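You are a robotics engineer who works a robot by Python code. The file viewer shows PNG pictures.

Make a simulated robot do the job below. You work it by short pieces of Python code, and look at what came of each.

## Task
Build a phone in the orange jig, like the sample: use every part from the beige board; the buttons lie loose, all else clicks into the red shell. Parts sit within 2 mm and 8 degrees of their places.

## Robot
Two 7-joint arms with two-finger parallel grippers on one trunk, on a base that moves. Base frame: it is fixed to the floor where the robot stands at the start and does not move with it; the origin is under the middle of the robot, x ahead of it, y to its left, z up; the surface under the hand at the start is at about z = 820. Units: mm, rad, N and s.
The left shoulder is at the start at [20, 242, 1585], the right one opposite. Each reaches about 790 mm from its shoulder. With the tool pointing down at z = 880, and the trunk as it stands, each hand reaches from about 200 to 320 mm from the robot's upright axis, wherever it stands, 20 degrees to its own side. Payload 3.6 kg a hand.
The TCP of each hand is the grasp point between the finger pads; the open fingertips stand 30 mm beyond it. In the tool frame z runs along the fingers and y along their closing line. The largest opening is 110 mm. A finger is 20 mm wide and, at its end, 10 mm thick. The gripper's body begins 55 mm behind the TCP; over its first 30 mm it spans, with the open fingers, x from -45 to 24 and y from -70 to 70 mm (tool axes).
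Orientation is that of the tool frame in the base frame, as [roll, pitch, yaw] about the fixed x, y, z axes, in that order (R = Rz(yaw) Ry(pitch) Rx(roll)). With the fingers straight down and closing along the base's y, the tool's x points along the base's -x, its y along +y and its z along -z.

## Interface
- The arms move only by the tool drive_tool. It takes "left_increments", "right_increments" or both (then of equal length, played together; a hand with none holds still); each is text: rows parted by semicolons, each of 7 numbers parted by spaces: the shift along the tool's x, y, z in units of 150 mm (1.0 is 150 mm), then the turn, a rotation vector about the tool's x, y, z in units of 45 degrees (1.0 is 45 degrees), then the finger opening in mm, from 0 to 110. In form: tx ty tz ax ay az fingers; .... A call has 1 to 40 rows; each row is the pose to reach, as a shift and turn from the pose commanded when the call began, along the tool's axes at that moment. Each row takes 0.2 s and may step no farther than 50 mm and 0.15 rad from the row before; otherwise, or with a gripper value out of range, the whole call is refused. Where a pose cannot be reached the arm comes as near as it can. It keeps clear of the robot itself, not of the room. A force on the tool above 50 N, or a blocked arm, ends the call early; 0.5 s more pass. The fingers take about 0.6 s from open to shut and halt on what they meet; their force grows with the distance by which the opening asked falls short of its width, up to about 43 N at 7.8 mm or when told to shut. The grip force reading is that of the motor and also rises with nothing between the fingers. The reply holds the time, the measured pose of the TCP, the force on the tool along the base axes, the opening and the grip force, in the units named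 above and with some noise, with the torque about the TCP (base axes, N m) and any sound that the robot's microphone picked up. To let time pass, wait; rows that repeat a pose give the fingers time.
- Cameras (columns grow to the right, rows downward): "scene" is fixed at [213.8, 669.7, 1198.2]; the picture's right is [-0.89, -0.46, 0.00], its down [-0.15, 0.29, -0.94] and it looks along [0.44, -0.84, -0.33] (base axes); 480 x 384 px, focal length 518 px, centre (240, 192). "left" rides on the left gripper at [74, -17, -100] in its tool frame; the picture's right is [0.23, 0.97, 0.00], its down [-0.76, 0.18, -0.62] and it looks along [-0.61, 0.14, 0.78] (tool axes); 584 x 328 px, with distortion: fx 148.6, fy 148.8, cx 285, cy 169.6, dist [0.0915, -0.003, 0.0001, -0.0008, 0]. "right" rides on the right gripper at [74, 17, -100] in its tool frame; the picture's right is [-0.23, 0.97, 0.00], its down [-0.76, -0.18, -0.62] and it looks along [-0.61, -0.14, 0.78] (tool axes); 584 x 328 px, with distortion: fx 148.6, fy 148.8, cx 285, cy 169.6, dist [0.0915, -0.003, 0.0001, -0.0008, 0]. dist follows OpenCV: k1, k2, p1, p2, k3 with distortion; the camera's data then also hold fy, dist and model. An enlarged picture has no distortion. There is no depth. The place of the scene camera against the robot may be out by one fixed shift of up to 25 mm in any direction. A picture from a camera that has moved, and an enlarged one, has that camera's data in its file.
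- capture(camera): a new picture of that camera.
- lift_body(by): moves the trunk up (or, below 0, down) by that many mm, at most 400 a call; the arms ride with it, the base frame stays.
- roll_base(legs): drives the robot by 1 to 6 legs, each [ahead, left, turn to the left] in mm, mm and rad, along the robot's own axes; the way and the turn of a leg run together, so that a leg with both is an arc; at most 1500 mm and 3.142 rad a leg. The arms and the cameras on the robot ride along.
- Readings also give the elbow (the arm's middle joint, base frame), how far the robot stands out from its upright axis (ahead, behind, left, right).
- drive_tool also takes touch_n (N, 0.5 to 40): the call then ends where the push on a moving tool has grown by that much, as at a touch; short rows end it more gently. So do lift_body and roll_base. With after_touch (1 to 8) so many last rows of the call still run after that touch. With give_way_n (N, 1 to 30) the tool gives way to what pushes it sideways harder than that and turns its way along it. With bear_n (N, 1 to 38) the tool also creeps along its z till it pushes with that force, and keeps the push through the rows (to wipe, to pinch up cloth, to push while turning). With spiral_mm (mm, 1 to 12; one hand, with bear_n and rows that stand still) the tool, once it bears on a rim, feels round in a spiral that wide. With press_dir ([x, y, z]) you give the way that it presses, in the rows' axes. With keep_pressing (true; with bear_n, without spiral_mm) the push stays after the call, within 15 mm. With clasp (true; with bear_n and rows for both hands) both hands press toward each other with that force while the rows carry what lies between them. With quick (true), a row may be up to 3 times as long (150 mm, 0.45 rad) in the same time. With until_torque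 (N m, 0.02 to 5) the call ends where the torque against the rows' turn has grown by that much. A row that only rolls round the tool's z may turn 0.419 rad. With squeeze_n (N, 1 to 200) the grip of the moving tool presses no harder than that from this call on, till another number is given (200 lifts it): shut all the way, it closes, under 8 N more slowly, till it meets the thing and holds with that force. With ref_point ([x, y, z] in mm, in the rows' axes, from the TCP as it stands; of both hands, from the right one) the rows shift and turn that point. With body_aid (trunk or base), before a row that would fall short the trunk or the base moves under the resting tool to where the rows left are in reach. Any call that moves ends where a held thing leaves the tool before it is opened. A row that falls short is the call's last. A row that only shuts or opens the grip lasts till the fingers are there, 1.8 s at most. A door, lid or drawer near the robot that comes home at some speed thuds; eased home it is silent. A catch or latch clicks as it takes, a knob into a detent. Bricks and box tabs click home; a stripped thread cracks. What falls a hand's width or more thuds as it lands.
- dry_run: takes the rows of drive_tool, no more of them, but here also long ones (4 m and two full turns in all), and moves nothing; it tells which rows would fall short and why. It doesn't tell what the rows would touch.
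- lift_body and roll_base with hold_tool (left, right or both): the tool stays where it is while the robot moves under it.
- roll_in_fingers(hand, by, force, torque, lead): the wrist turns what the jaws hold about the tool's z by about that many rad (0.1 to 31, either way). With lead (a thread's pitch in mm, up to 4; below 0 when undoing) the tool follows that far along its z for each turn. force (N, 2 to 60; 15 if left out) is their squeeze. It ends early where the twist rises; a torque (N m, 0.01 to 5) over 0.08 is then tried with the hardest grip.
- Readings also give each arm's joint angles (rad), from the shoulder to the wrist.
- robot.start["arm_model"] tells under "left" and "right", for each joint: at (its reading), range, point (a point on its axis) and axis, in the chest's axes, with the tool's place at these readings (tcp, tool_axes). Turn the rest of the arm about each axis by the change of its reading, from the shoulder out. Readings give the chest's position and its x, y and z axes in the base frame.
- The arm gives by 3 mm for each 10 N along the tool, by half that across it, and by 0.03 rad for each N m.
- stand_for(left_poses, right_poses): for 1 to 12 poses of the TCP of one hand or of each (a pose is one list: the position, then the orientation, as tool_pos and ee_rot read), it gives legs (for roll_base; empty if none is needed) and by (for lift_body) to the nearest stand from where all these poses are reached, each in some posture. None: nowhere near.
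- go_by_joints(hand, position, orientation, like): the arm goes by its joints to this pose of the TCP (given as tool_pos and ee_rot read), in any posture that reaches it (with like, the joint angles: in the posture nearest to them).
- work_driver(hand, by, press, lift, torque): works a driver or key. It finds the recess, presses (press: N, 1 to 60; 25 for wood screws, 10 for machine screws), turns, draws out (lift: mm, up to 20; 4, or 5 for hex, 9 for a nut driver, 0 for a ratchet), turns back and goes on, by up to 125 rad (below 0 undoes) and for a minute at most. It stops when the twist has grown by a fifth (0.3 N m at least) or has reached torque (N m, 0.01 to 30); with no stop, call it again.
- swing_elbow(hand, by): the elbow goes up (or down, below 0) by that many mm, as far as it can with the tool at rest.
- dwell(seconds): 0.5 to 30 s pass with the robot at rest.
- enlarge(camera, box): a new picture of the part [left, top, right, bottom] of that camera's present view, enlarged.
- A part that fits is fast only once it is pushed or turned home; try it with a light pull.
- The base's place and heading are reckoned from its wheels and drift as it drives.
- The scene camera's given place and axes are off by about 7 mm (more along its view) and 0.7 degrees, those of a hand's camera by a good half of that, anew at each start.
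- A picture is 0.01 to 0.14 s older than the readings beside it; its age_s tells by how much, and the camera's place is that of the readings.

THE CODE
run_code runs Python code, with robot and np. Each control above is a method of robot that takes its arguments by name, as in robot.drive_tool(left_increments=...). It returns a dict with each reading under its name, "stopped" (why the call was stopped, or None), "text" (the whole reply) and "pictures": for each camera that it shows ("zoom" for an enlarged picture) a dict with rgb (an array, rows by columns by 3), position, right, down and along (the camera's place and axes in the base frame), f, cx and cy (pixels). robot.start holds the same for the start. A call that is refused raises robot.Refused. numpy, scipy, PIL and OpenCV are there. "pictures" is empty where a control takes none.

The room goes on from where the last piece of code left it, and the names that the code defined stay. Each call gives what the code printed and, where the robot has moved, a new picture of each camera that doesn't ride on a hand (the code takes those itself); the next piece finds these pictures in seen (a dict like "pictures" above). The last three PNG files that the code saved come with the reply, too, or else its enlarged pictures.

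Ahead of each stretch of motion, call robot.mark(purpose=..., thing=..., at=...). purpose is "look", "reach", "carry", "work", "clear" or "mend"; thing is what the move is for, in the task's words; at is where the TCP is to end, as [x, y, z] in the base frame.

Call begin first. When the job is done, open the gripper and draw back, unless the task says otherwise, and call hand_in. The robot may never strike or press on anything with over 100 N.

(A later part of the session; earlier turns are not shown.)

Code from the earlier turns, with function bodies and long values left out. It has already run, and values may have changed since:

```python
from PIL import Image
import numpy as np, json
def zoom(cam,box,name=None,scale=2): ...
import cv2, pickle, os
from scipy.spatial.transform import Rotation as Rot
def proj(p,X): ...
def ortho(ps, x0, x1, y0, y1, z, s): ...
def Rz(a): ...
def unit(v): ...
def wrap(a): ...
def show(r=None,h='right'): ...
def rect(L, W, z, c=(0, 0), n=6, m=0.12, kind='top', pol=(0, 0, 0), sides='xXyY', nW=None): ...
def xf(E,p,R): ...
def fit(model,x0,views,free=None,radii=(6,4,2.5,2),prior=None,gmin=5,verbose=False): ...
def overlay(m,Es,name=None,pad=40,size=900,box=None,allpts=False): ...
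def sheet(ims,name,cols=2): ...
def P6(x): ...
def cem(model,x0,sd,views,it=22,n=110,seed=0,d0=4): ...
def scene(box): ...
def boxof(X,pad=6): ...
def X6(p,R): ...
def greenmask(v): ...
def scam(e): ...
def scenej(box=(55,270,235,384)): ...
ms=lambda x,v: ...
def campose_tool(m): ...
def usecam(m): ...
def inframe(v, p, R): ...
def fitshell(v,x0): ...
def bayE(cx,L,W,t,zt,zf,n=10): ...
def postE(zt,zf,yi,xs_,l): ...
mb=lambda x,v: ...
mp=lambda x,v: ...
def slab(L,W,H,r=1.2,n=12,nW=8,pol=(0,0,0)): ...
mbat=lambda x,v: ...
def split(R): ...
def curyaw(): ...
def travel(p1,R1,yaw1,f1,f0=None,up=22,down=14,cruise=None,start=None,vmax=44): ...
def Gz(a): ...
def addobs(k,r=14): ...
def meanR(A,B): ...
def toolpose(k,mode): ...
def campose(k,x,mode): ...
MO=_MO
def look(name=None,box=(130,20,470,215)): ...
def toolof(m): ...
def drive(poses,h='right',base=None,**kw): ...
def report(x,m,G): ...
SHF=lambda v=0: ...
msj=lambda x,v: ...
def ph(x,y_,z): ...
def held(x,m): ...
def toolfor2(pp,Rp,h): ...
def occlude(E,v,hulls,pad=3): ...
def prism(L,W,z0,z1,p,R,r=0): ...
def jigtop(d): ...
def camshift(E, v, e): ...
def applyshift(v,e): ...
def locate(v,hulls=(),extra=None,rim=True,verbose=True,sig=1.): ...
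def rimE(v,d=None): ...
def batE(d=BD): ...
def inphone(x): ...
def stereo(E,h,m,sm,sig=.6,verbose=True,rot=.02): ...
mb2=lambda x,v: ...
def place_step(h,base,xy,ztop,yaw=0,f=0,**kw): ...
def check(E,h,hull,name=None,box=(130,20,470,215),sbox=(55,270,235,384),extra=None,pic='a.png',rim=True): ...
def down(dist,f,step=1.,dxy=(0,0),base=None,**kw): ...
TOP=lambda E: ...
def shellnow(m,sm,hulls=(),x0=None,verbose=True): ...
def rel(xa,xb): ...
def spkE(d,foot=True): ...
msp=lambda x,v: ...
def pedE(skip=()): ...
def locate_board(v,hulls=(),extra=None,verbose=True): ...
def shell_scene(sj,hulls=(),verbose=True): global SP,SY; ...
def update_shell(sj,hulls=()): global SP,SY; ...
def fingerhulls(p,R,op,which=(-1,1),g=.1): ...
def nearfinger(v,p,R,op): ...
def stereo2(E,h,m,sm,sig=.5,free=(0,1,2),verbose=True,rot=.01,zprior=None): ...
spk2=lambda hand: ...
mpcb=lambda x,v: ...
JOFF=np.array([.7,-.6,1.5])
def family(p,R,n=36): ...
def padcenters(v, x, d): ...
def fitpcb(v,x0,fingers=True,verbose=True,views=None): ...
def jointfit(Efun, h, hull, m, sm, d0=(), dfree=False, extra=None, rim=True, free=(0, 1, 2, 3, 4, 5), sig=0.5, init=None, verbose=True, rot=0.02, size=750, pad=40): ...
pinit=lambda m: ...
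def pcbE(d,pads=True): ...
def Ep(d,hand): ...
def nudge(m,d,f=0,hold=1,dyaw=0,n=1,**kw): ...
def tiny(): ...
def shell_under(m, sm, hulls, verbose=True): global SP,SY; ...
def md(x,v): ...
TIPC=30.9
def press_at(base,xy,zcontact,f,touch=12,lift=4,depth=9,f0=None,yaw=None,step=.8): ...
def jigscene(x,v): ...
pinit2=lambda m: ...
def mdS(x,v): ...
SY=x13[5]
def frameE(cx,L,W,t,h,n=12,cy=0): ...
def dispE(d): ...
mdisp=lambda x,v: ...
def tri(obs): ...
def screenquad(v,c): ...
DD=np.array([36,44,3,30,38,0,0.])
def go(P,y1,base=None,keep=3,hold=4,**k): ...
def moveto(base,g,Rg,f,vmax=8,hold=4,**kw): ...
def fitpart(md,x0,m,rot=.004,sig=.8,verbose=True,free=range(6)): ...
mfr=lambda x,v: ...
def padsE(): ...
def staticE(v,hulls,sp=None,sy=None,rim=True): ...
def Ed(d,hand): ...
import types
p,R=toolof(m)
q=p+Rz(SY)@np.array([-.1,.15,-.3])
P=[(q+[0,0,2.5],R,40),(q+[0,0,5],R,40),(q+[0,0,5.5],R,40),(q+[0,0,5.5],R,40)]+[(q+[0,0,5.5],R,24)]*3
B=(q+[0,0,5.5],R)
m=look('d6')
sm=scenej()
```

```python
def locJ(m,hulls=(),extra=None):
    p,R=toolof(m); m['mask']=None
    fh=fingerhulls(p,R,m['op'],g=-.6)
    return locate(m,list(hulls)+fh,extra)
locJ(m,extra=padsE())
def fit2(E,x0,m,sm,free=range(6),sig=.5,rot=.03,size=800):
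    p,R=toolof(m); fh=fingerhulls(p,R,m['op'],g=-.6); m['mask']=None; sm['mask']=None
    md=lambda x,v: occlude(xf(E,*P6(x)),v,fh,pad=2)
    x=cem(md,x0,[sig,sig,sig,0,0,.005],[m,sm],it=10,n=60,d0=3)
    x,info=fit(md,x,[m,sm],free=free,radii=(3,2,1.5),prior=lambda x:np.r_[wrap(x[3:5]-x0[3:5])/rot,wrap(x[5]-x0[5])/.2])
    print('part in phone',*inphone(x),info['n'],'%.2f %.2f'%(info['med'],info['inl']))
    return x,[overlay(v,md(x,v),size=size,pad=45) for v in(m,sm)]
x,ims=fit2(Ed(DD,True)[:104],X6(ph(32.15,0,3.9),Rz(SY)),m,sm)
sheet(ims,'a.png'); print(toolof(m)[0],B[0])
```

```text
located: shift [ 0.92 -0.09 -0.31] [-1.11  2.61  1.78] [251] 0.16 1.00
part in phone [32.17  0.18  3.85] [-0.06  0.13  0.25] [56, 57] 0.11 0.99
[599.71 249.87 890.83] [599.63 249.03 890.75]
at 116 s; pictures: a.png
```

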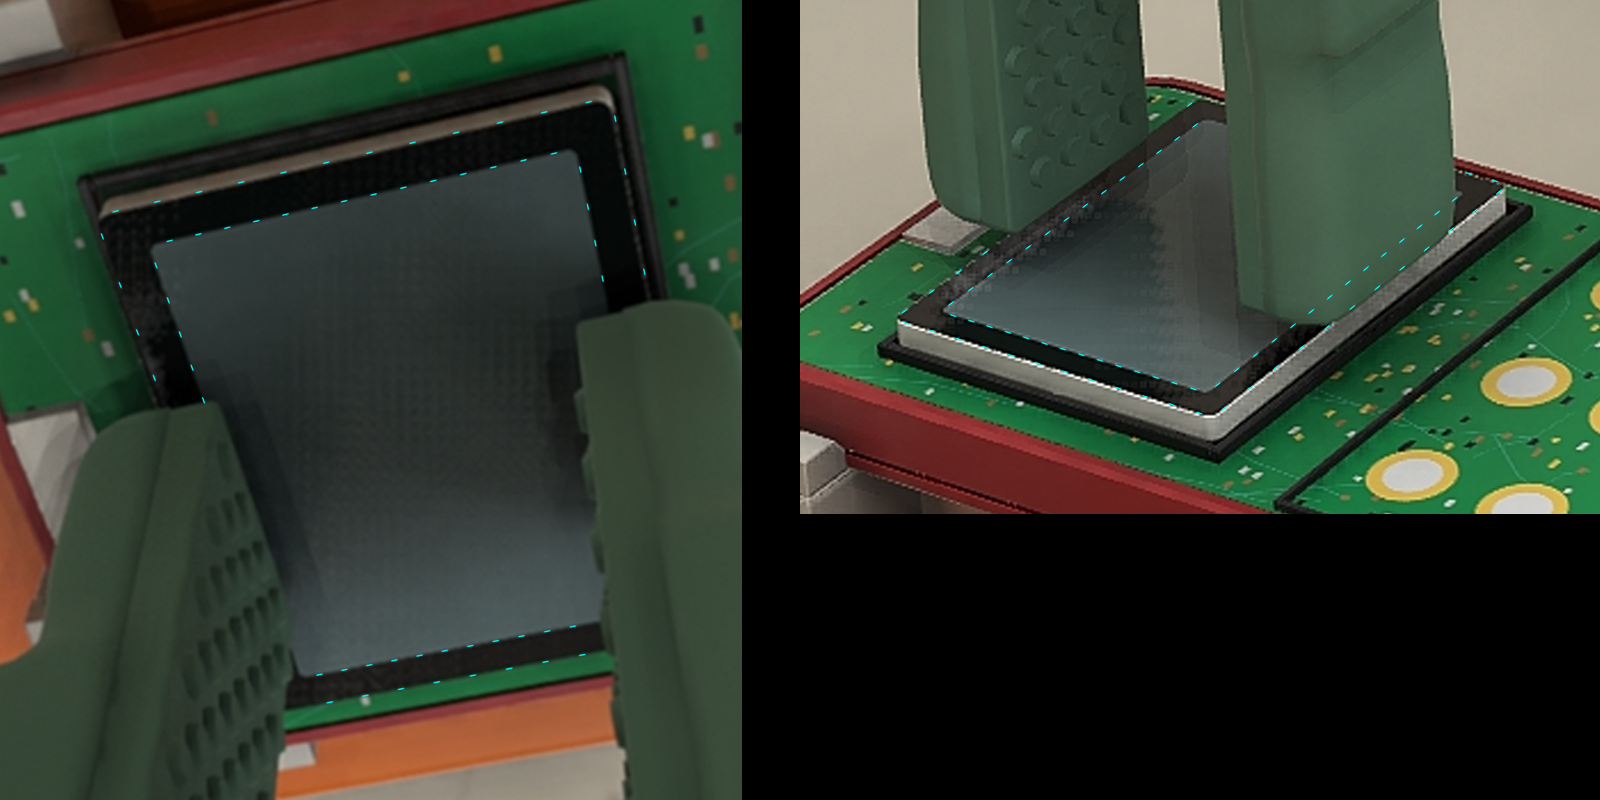

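```python
p,R=toolof(m); c=ph(32.15,0.2,3.85+TIPC)
robot.mark(purpose="work",thing="display",at=(c-[0,0,1]).round(1).tolist())
P=[(c+[0,0,1.8],R,24),(c+[0,0,1.0],R,24)]+[(c-[0,0,.7*i],R,24) for i in range(0,11)]
drive(P,base=(p,R),touch_n=11); show()
m=look('d7'); sm=scenej(); locJ(m,extra=padsE())
x,ims=fit2(Ed(DD,True)[:104],X6(ph(32.15,0,3.2),Rz(SY)),m,sm)
sheet(ims,'a.png'); print(toolof(m)[0])
```

```text
t 119.4 stop stopped in row 13 (right hand): the force on the tool changed by as much as was asked; the commanded pose now lies on the row's line, as far along as the tool got pos [598.3, 249.1, 886.0] rot [-3.134, -0.004, -1.551] F [-0.6, -0.8, 2.4] M [-0.01, 0.0, 0.0] open 24.5 gf 0.1 q [1.133, 0.187, -1.772, 1.138, 1.602, -1.342, 0.49] elb [604.8, -9.4, 1205.7]
   > right joints allow a turn about the tool's z of: [2.443, -3.491]
   > heard: snap
   > stops so far: 1
   > stopped in row 13 (right hand): the force on the tool changed by as much as was asked; the commanded pose now lies on the row's line, as far along as the tool got
located: shift [ 0.42 -1.34 -0.03] [ 3.33 -2.95  1.87] [223] 0.24 0.95
part in phone [32.33  0.18  2.56] [ 0.14 -0.    0.45] [50, 47] 0.16 0.93
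[599.31 248.14 886.46]
at 119 s; pictures: scene, a.png
```

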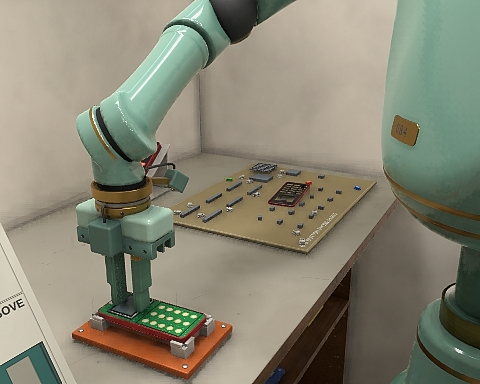

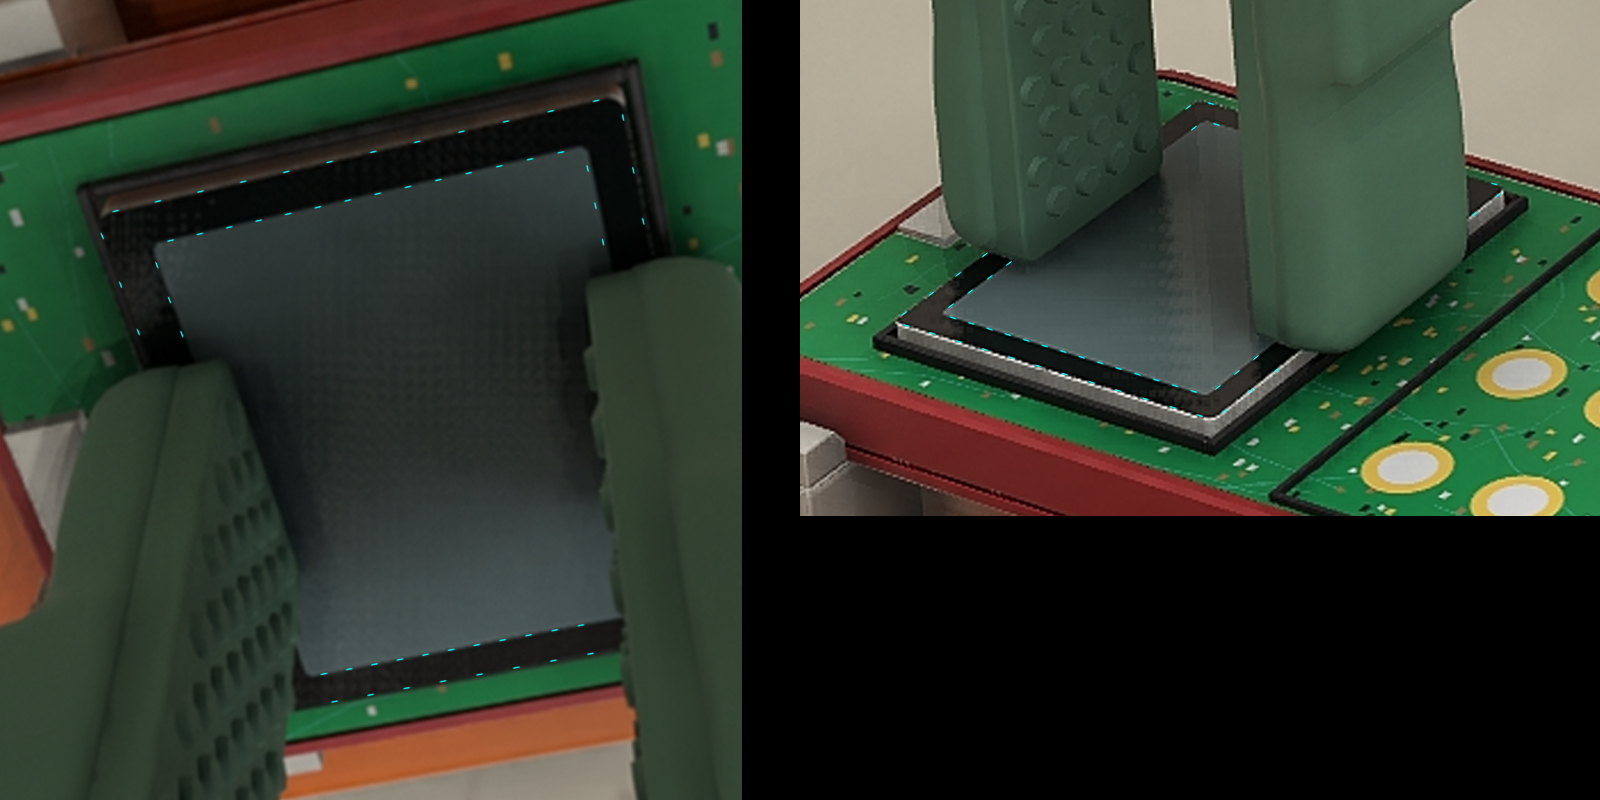

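```python
MJ=m
ims=[]
for k in ['start','scene','sceneB','v1','v2','v3','v4','v5','v6','b1','b2','s1','s2','s3','p1','p2','p3','d1','d2']:
    v=MO[k]; 
    X=np.array([[745,-452,836.]]); uv=proj(v,X)[0]; h_,w_=v['rgb'].shape[:2]
    d=np.linalg.norm(X[0]-v['position'])
    ok=(0<uv[0]<w_) and (0<uv[1]<h_) and (X[0]-v['position'])@v['along']>0
    print(k,v['position'].round(0),v['rgb'].shape,round(v['f']),uv.round(0),round(d),ok,'px/mm %.1f'%(v['f']/d))
    if ok:
        r=55*v['f']/d; s=500/(2*r); M=np.array([[s,0,-(uv[0]-r)*s],[0,s,-(uv[1]-r)*s]])
        im=cv2.warpAffine(v['rgb'],M,(500,500),flags=cv2.INTER_CUBIC); cv2.putText(im,k,(5,20),0,.7,(255,255,0),2); ims.append(im)
sheet(ims,'a.png',cols=4)
```

```text
start [ 364. -307. 1267.] (1264, 1710, 3) 1400 [ 453. 1083.] 594 True px/mm 2.4
scene [ 208.  689. 1203.] (691, 1501, 3) 3107 [754. 102.] 1314 True px/mm 2.4
sceneB [ 208.  689. 1203.] (601, 961, 3) 3107 [214. 102.] 1314 True px/mm 2.4
v1 [ 510.  -19. 1060.] (1317, 3023, 3) 900 [-2315.  -722.] 541 False px/mm 1.7
v2 [ 697. -349. 1191.] (1309, 2507, 3) 900 [ 931. -246.] 373 False px/mm 2.4
v3 [ 697. -349. 1095.] (1317, 3023, 3) 900 [1035. -484.] 283 False px/mm 3.2
v4 [ 776. -312.  995.] (1223, 2591, 3) 900 [  880. -4067.] 214 False px/mm 4.2
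v5 [ 772. -311.  961.] (1223, 2591, 3) 900 [    33. -14467.] 190 False px/mm 4.7
v6 [ 771. -311. 1006.] (1223, 2591, 3) 900 [  803. -3250.] 222 False px/mm 4.0
b1 [660. -98. 976.] (1226, 2228, 3) 900 [2837.  375.] 390 False px/mm 2.3
b2 [659. -97. 961.] (1023, 1237, 3) 900 [2373.  183.] 386 False px/mm 2.3
s1 [ 585. -233.  966.] (1223, 2591, 3) 900 [-442.  776.] 301 False px/mm 3.0
s2 [ 585. -232.  954.] (1223, 2591, 3) 900 [-540.  807.] 297 False px/mm 3.0
s3 [ 585. -232.  955.] (1223, 2591, 3) 900 [-539.  802.] 297 False px/mm 3.0
p1 [ 493. -436.  968.] (1223, 2591, 3) 900 [1364. 1223.] 285 True px/mm 3.2
p2 [ 494. -436.  968.] (1223, 2591, 3) 900 [1364. 1222.] 284 True px/mm 3.2
p3 [ 499. -436.  950.] (1223, 2591, 3) 900 [1369. 1280.] 271 False px/mm 3.3
d1 [ 467. -301.  980.] (1223, 2591, 3) 900 [ 479. 1238.] 348 False px/mm 2.6
d2 [ 469. -303.  969.] (1127, 1461, 3) 900 [-117. 1170.] 341 False px/mm 2.6
at 119 s; pictures: a.png
```

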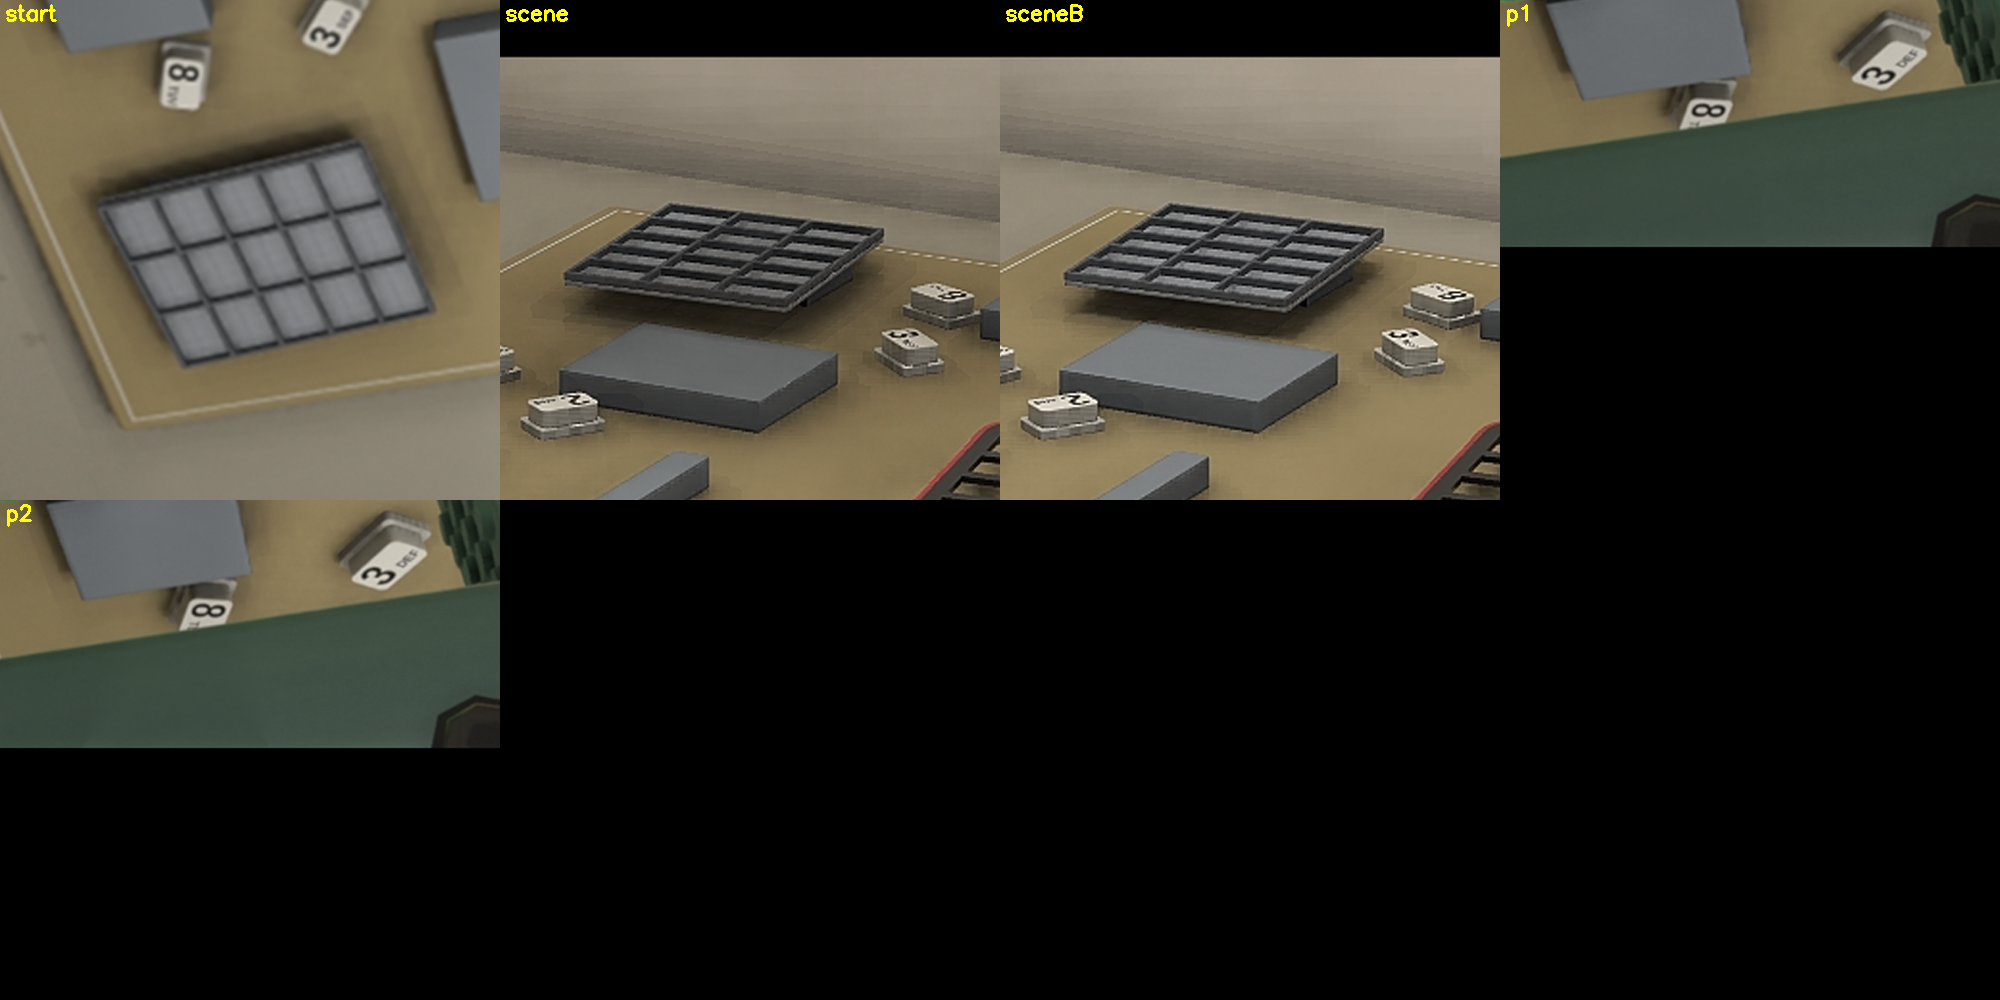

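```python
def untile(v,X,rmm,uvs,size=500):
    uv=proj(v,X)[0]; r=rmm*v['f']/np.linalg.norm(np.array(X).ravel()-v['position']); s=size/(2*r); return np.array(uvs)/s+uv-r
X=np.array([[745,-452,836.]])
a=untile(MO['start'],X,55,[(101,208),(361,145),(435,308),(186,366)]); b=untile(MO['sceneB'],X,55,[(384,228),(288,301),(64,272),(168,204)])
C=np.array([tri([(MO['start'],u),(MO['sceneB'],w)]) for u,w in zip(a,b)]); print(C)
ex=unit((C[1]+C[2]-C[0]-C[3])); ey=unit(C[0]+C[1]-C[2]-C[3]); ez=unit(np.cross(ex,ey)); ey=np.cross(ez,ex); Rm=np.c_[ex,ey,ez]
print(C.mean(0),np.linalg.norm(C[1]-C[0]),np.linalg.norm(C[2]-C[1]),np.degrees(Rot.from_matrix(Rm).as_euler('xyz')))
def matE(d,inner=True):
    L,W,H,l,w,hh=d; E=[rect(L,W,0,n=14,m=1.5),rect(L,W,-H,n=12,m=1.5,kind='foot')]
    if inner:
        for i in range(-2,3):
            for j in(-1,0,1):
                c=(11.8*i,16.8*j)
                E.append(rect(l,w,0,c,n=2,nW=3,m=3.,kind='sil',pol=(-1,-1,-1)))   # top edge where the wall hides the floor
                E.append(rect(l,w,-hh,c,n=2,nW=3,m=3.,kind='infoot',pol=(-1,-1,-1)))
    return np.vstack(E)
sb=scene(boxof(np.array([[700,-500,826],[800,-400,850],[700,-400,826],[800,-500,850.]])))
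z=zoom('scene',[248,158,284,184],'b.png',3)
tiny()
```

```text
[[ 725.22 -479.46  836.7 ]
 [ 721.1  -420.55  836.06]
 [ 772.35 -416.96  835.87]
 [ 776.75 -476.36  835.95]]
[ 748.85 -448.33  836.14] 59.05786997394574 51.37709430883088 [ 0.52  0.35 94.12]
at 119 s; pictures: b.png, a.png
```

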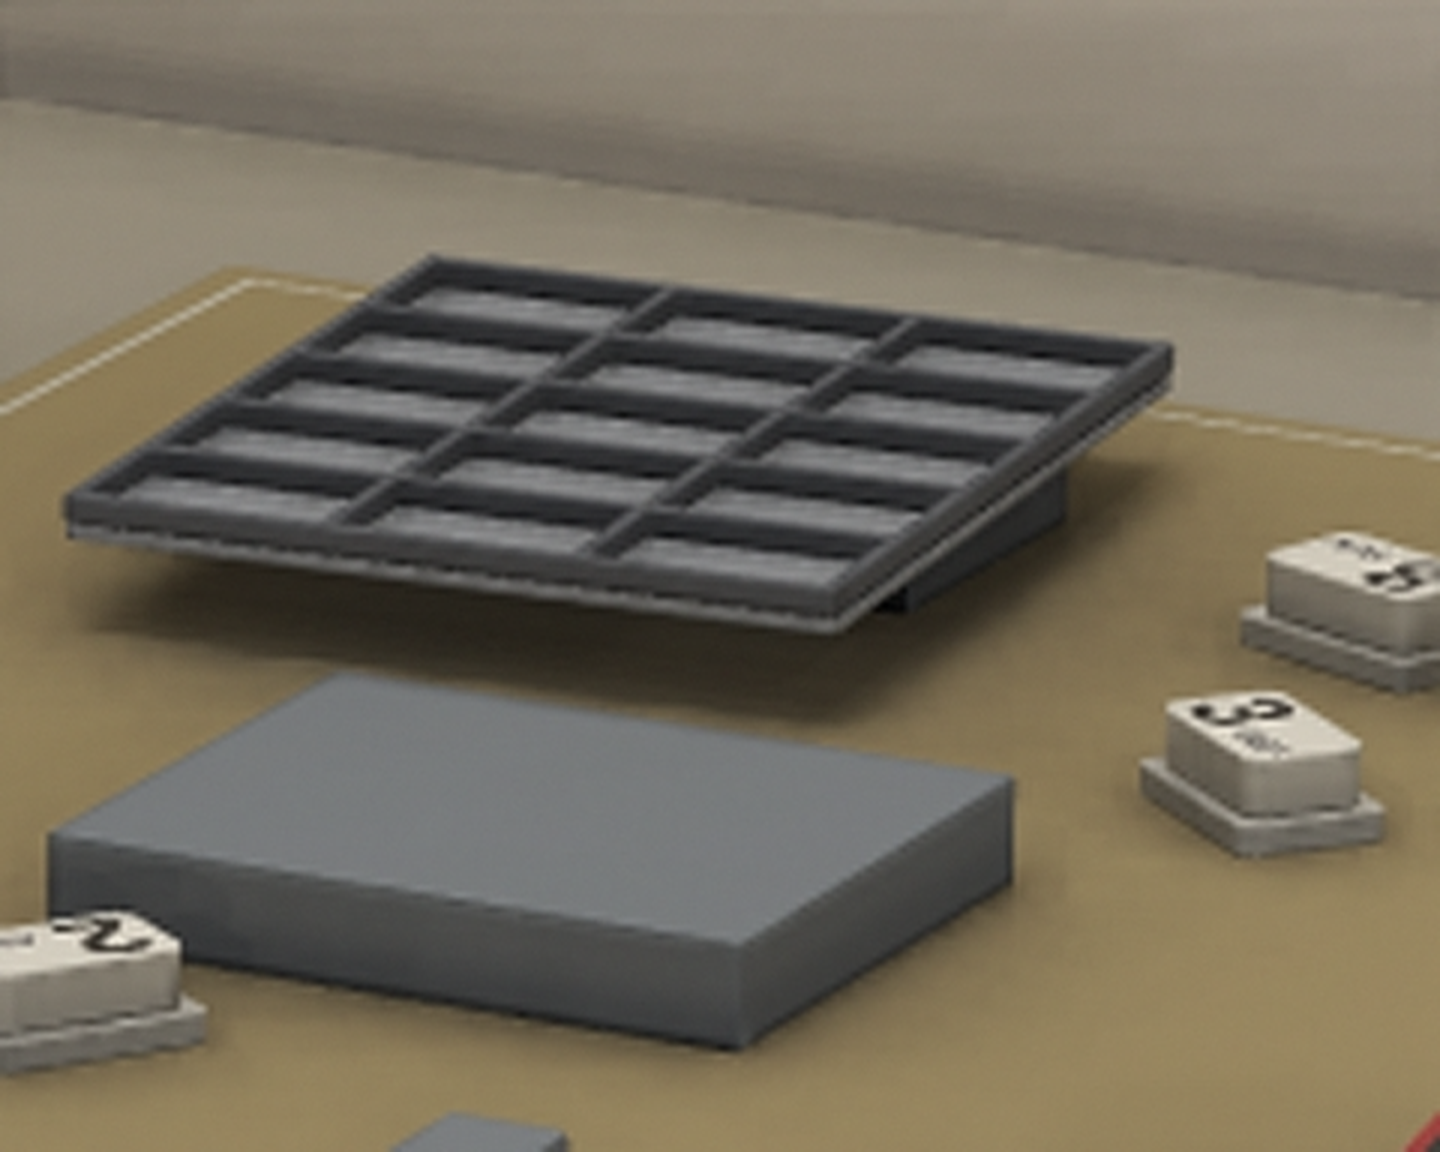

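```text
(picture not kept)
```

```python
def matE(d,inner=True):
    L,W,H,l,w,hh=d; E=[rect(L,W,0,n=14,m=1.5,kind='sil'),rect(L,W,-H,n=12,m=1.5,kind='foot')]
    if inner:
        for i in range(-2,3):
            for j in(-1,0,1):
                c=(11.8*i,16.8*j)
                E.append(rect(l,w,0,c,n=1,nW=2,m=4.,kind='foot',pol=(-1,-1,-1)))   # near wall's top edge hides the floor
                E.append(rect(l,w,-hh,c,n=1,nW=2,m=4.,kind='infoot',pol=(-1,-1,-1)))
    return np.vstack(E)
V=[MO['start'],sb]
for v in V: v['mask']=None
md=lambda x,v: xf(matE(x[6:]),*P6(x))
x0=np.r_[748.85,-448.33,836.1,0,0,np.radians(94.1),59.8,51.2,2.7,11,16,1.8]
x=cem(md,x0,[.6,.6,.4,0,0,.01]+[0]*6,V,it=10,n=50,d0=2.5)
x,info=fit(md,x,V,free=[0,1,2,5,6,7,8,9,10,11],radii=(2.5,2,1.5),verbose=True)
xm=x.copy(); MD=x[6:].copy()
sheet([overlay(v,md(x,v),size=900,pad=20) for v in V],'a.png')
```

```text
[ 748.89 -448.92  836.08    0.      0.      1.64   60.4    51.39    2.53   10.49   16.28    1.49] {'n': array([140, 140]), 'med': np.float64(0.12), 'inl': np.float64(1.0), 'sd': array([0.06, 0.03, 0.04, 0.  , 0.18, 0.23, 0.09, 0.07, 0.12, 0.07])}
at 119 s; pictures: a.png
```

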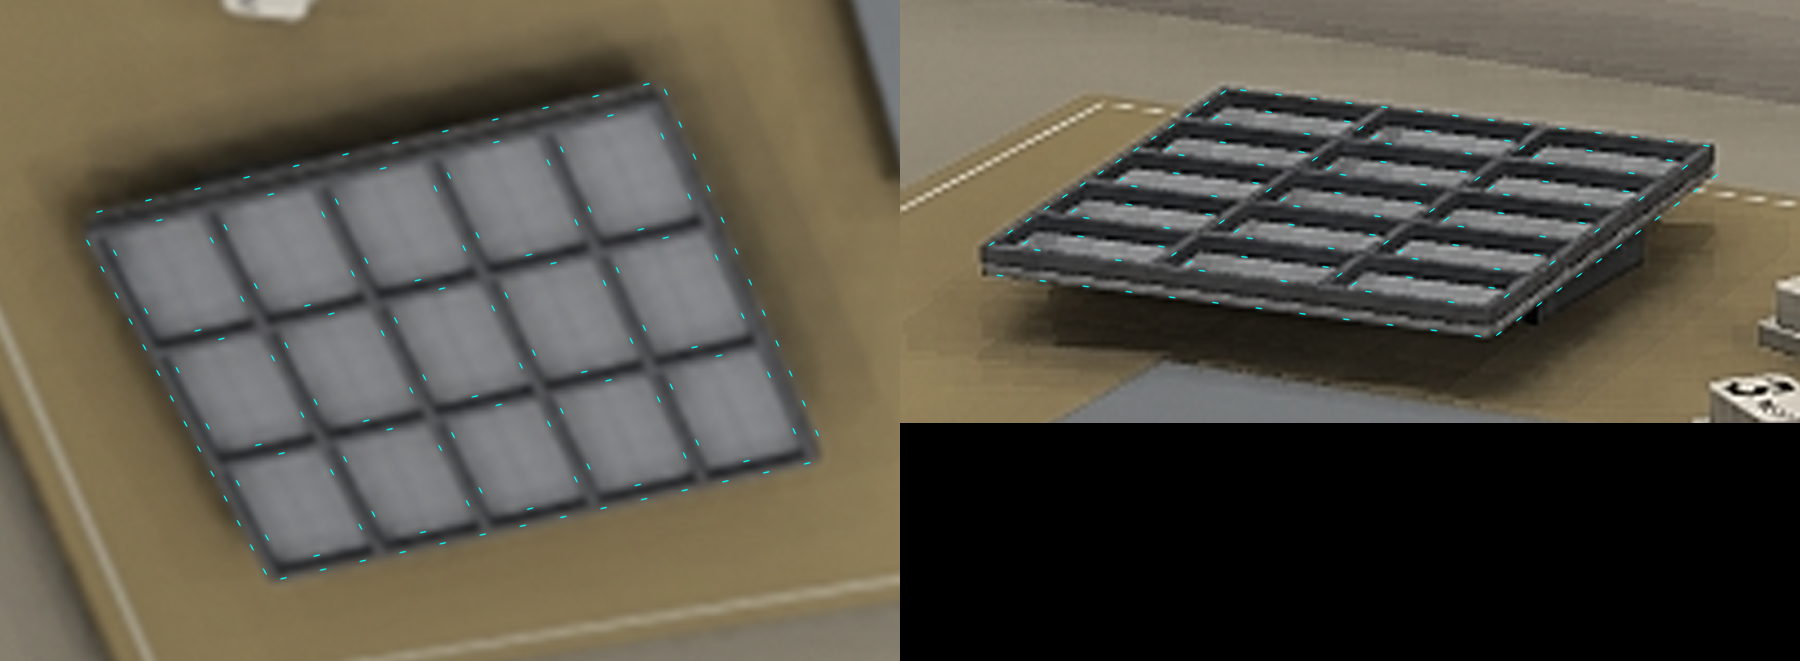

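```python
p,R=toolof(MJ); base=(p-JOFF,R)
pm,Rm=P6(xm); Rg=Rm@Gz(0); g=pm+[0,0,TIPC+9]
robot.mark(purpose="reach",thing="key mat",at=(pm+[0,0,TIPC-2]).round(1).tolist())
P,y1=travel(g,Rg,np.radians(94),62,f0=24,start=base); print(len(P))
if go(P,y1,base=base,hold=6,squeeze_n=200):
    show()
    m=look('m1',box=(60,0,520,215)); sm=scene(boxof(np.array([[700,-500,826],[800,-400,870],[700,-400,826],[800,-500,870.]])))
    sheet([cv2.resize(m['rgb'],None,fx=1200/m['rgb'].shape[1],fy=1200/m['rgb'].shape[1],interpolation=cv2.INTER_AREA),sm['rgb']],'a.png')
```

```text
28
t 126.3 stop None pos [746.6, -449.3, 881.6] rot [3.14, 0.005, 1.631] F [-0.4, 0.0, 0.2] M [-0.01, 0.0, -0.03] open 61.9 gf 0.0 q [0.656, 1.405, -1.81, 0.894, 2.66, -0.744, 1.365] elb [571.0, -368.9, 1289.4]
   > right joints allow a turn about the tool's z of: [1.745, -4.363]
   > stops so far: 1
at 126 s; pictures: scene
```

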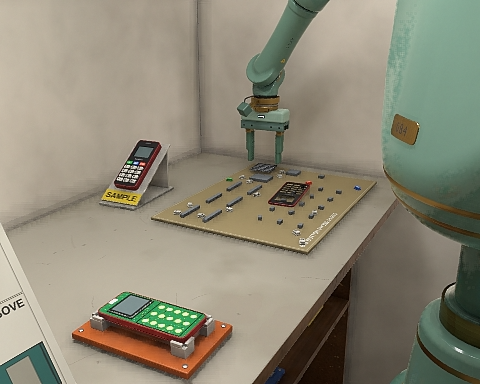

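```python
p,R=toolof(m); print(p,m['rgb'].shape)
hulls=fingerhulls(p,R,m['op'],g=-.6)+[prism(60,52,-2.6,0,*P6(xm))]
m['mask']=greenmask(m)
x=fitpart(lambda x,v: xf(matE(x[6:]),*P6(x)),xm,m,sig=1.5,free=range(12)); print(x[6:]); report(x,m,Gz(0)); xm1=x
Image.fromarray(cv2.resize(m['rgb'],None,fx=1100/m['rgb'].shape[1],fy=1100/m['rgb'].shape[1],interpolation=cv2.INTER_AREA)).save('b.png')
overlay(m,occlude(xf(matE(x[6:]),*P6(x)),m,nearfinger(m,p,R,m['op'])),'c.png',size=1100)
```

```text
[ 747.68 -449.87  881.77] (1221, 2505, 3)
fit [0.46 0.42 0.14] [-0.03 -0.12  0.02] [114] 0.10 1.00
[60.2  50.74  1.67 10.3  16.5   1.  ]
part in tool [ 1.48  1.64 45.55] deg [ 0.1   0.37 -0.34]
at 126 s; pictures: b.png, c.png
```

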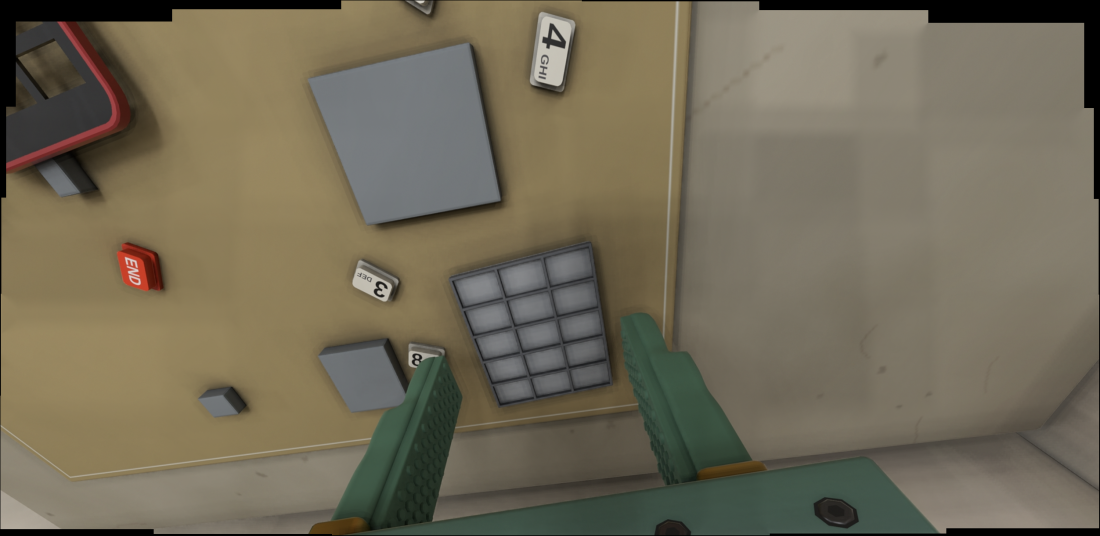

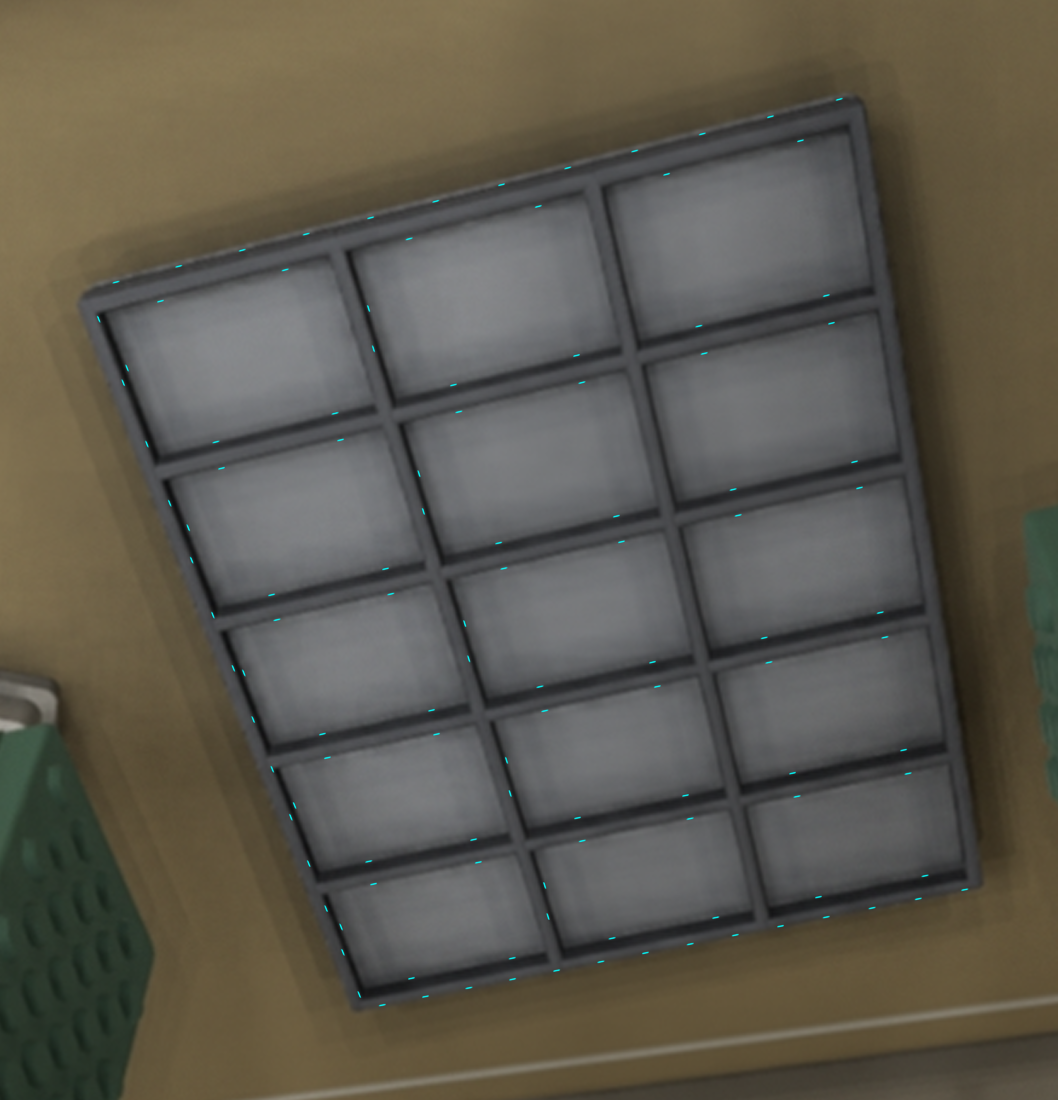

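```python
def matE(d,hand=True):
    L,W,H,l,w,hh=d; E=[rect(L,W,0,n=14,m=1.5,kind='sil'),rect(L,W,-H,n=12,m=1.5,kind='foot')]
    for i in range(-2,3):
        for j in(-1,0,1):
            c=(11.8*i,16.8*j)
            if hand: E.append(rect(l,w,0,c,n=2,nW=3,m=2.5,kind='infoot',pol=(1,1,1)))
            else: E.append(rect(l,w,0,c,n=1,nW=2,m=4.,kind='foot',pol=(-1,-1,-1)))
            E.append(rect(l,w,-hh,c,n=2,nW=3,m=3.,kind='infoot',pol=(-1,-1,-1)))
    return np.vstack(E)
x0=xm1.copy(); x0[6:]=[59.8,51.2,2.5,11,16,1.6]
x=fitpart(lambda x,v: xf(matE(x[6:]),*P6(x)),x0,m,sig=.6,free=range(12)); print(x[6:]); report(x,m,Gz(0)); xm1=x
overlay(m,xf(matE(x[6:]),*P6(x)),'c.png',size=1100)
v=inframe(m,*P6(x)); im=ortho(v,-33,33,-29,29,0,16); Image.fromarray(im).save('b.png')
g=im.astype(float).mean(2); pr=g[:,int(27*16):int(31*16)].mean(1); xs=33-(np.arange(len(pr))+.5)/16
for k in range(-2,4):
    c=-5.9+11.8*k; i=np.where(abs(xs-c)<1.6)[0][::2]; print('%.1f'%c,pr[i].round().astype(int))
```

```text
fit [ -87.73 1695.42    4.08] [-0.02 -0.    0.04] [69] 0.09 1.00
[ 3452.57   104.77 19507.33  3405.44    69.11     1.71]
part in tool [1699.07   16.58   33.93] deg [ 0.09  0.38 -0.38]
-29.5 [0 0 0 0 0 0 0 0 0 0 0 0 0 0 0 0 0 0 0 0 0 0 0 0 0 0]
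-17.7 [0 0 0 0 0 0 0 0 0 0 0 0 0 0 0 0 0 0 0 0 0 0 0 0 0 0]
-5.9 [0 0 0 0 0 0 0 0 0 0 0 0 0 0 0 0 0 0 0 0 0 0 0 0 0 0]
5.9 [0 0 0 0 0 0 0 0 0 0 0 0 0 0 0 0 0 0 0 0 0 0 0 0 0 0]
17.7 [0 0 0 0 0 0 0 0 0 0 0 0 0 0 0 0 0 0 0 0 0 0 0 0 0 0]
29.5 [0 0 0 0 0 0 0 0 0 0 0 0 0 0 0 0 0 0 0 0 0 0 0 0 0 0]
at 126 s; pictures: c.png, b.png
```

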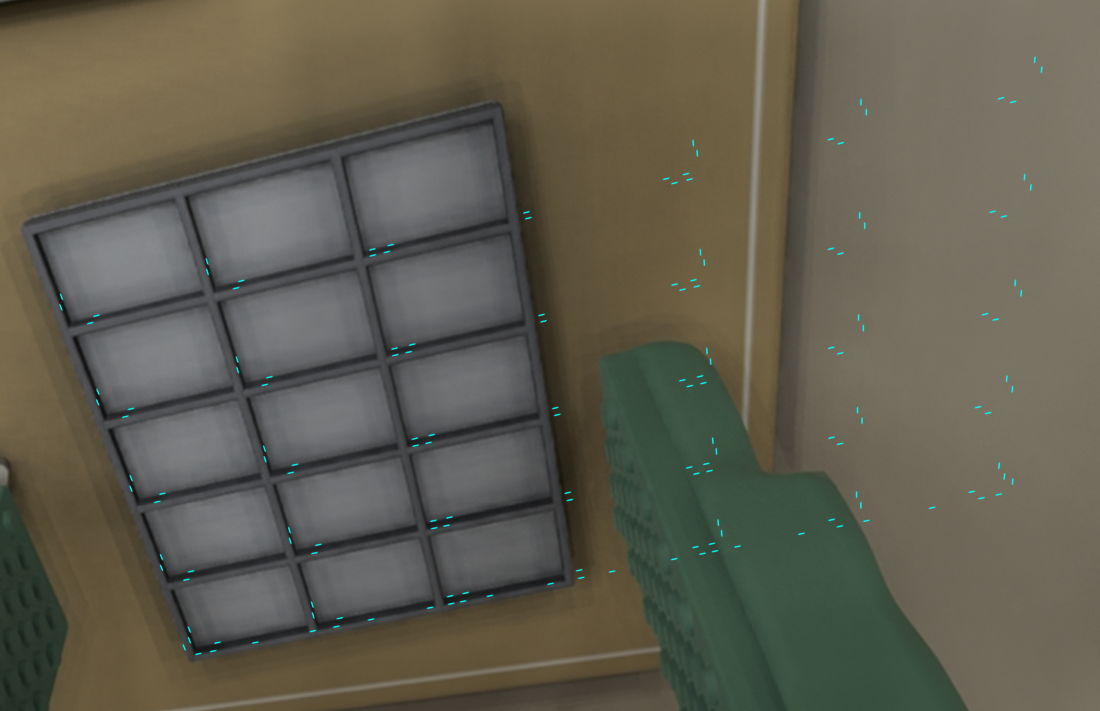

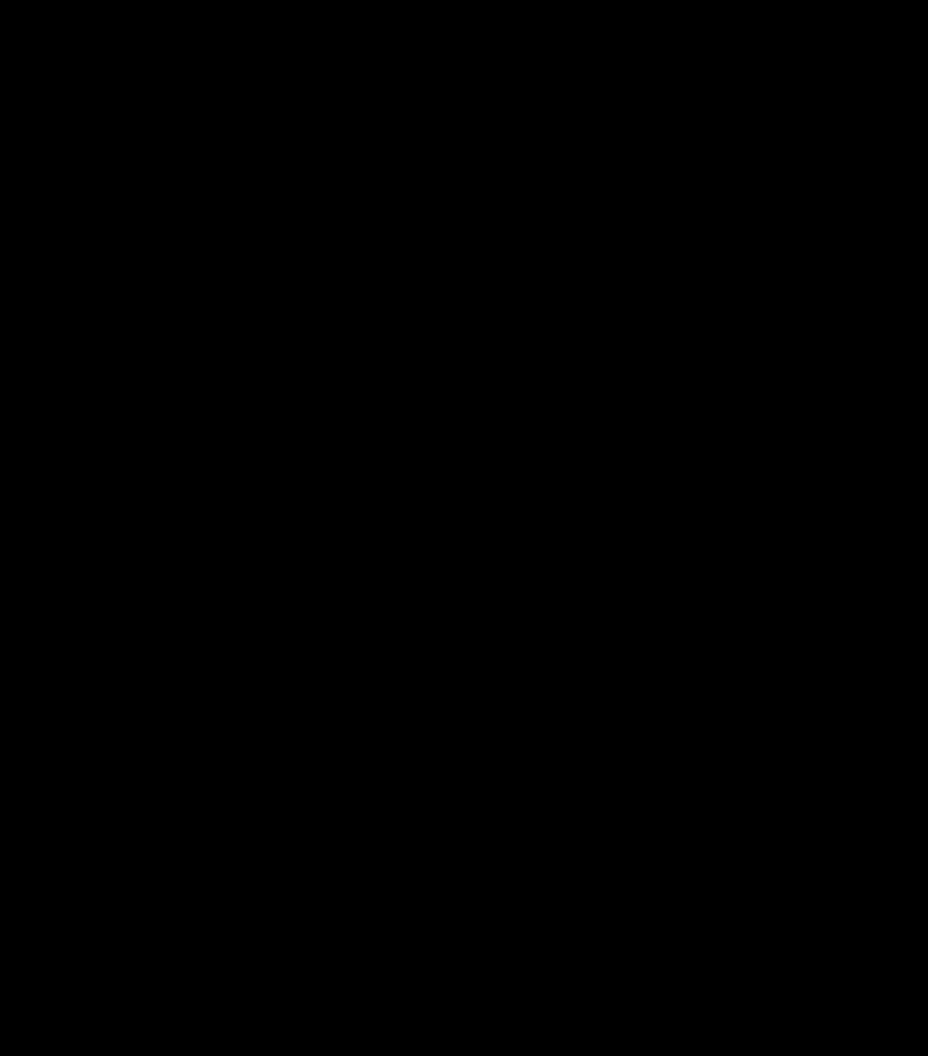

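```python
x0[6:]=[59.8,51.2,2.5,11,16,1.7]
x=fitpart(lambda x,v: xf(matE(x[6:]),*P6(x)),x0,m,sig=.6,free=range(6)); print(x[6:]); report(x,m,Gz(0)); xm1=x
overlay(m,xf(matE(x[6:]),*P6(x)),'c.png',size=1100)
v=inframe(m,*P6(x)); im=ortho(v,-33,33,-29,29,0,16); Image.fromarray(im).save('b.png')
g=im.astype(float).mean(2); pr=g[:,int(27*16):int(31*16)].mean(1); xs=33-(np.arange(len(pr))+.5)/16
for k in range(-2,4):
    c=-5.9+11.8*k; i=np.where(abs(xs-c)<1.6)[0][::2]; print('%.1f'%c,pr[i].round().astype(int))
pr=g[int(30*16):int(36*16)].mean(0); ys=29-(np.arange(len(pr))+.5)/16
for k in range(-1,3):
    c=-8.4+16.8*k; i=np.where(abs(ys-c)<1.6)[0][::2]; print('y %.1f'%c,pr[i].round().astype(int))
```

```text
fit [-0.52 -0.02  0.03] [-0.04  0.29  0.05] [162] 0.16 0.95
[59.8 51.2  2.5 11.  16.   1.7]
part in tool [ 1.49  1.12 45.51] deg [ 0.06  0.09 -0.39]
-29.5 [57 46 38 36 37 38 39 41 45 53 62 69 72 73 71 67 63 61 61 61 61 61 61 62 63 64]
-17.7 [ 68  57  46  39  38  39  41  43  48  56  65  71  73  71  67  64  66  76  89  99 104 104 102 102 102 103]
-5.9 [ 81  74  62  50  43  42  43  45  49  58  68  74  77  76  72  66  64  71  84  95 101 103 103 104 106 109]
5.9 [ 91  89  83  70  55  47  47  49  52  61  71  78  79  79  76  71  65  67  80  94 100 101 101 103 105 108]
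17.7 [103 100  98  90  73  55  48  49  54  65  78  84  85  84  81  75  67  66  76  89  96  98 100 104 108 111]
29.5 [ 68  71  83  92  81  62  60  65  67  75  86  90  90  88  85  78  70  66  72  84  92  98 106 112 117 119]
y -25.2 [88 87 86 85 83 81 78 68 58 57 65 69 69 67 65 62 56 47 37 33 33 36 39 41 41 41]
y -8.4 [102 101  99  98  97  97  96  88  77  70  71  74  74  72  69  64  51  42  49  64  73  75  77  80  85  89]
y 8.4 [105 104 102 101 100 101  99  91  80  75  76  79  78  76  74  68  51  33  32  48  67  77  80  83  87  91]
y 25.2 [71 71 71 71 71 71 72 73 75 77 78 78 77 75 71 60 42 25 20 30 50 67 76 79 82 86]
at 126 s; pictures: c.png, b.png
```

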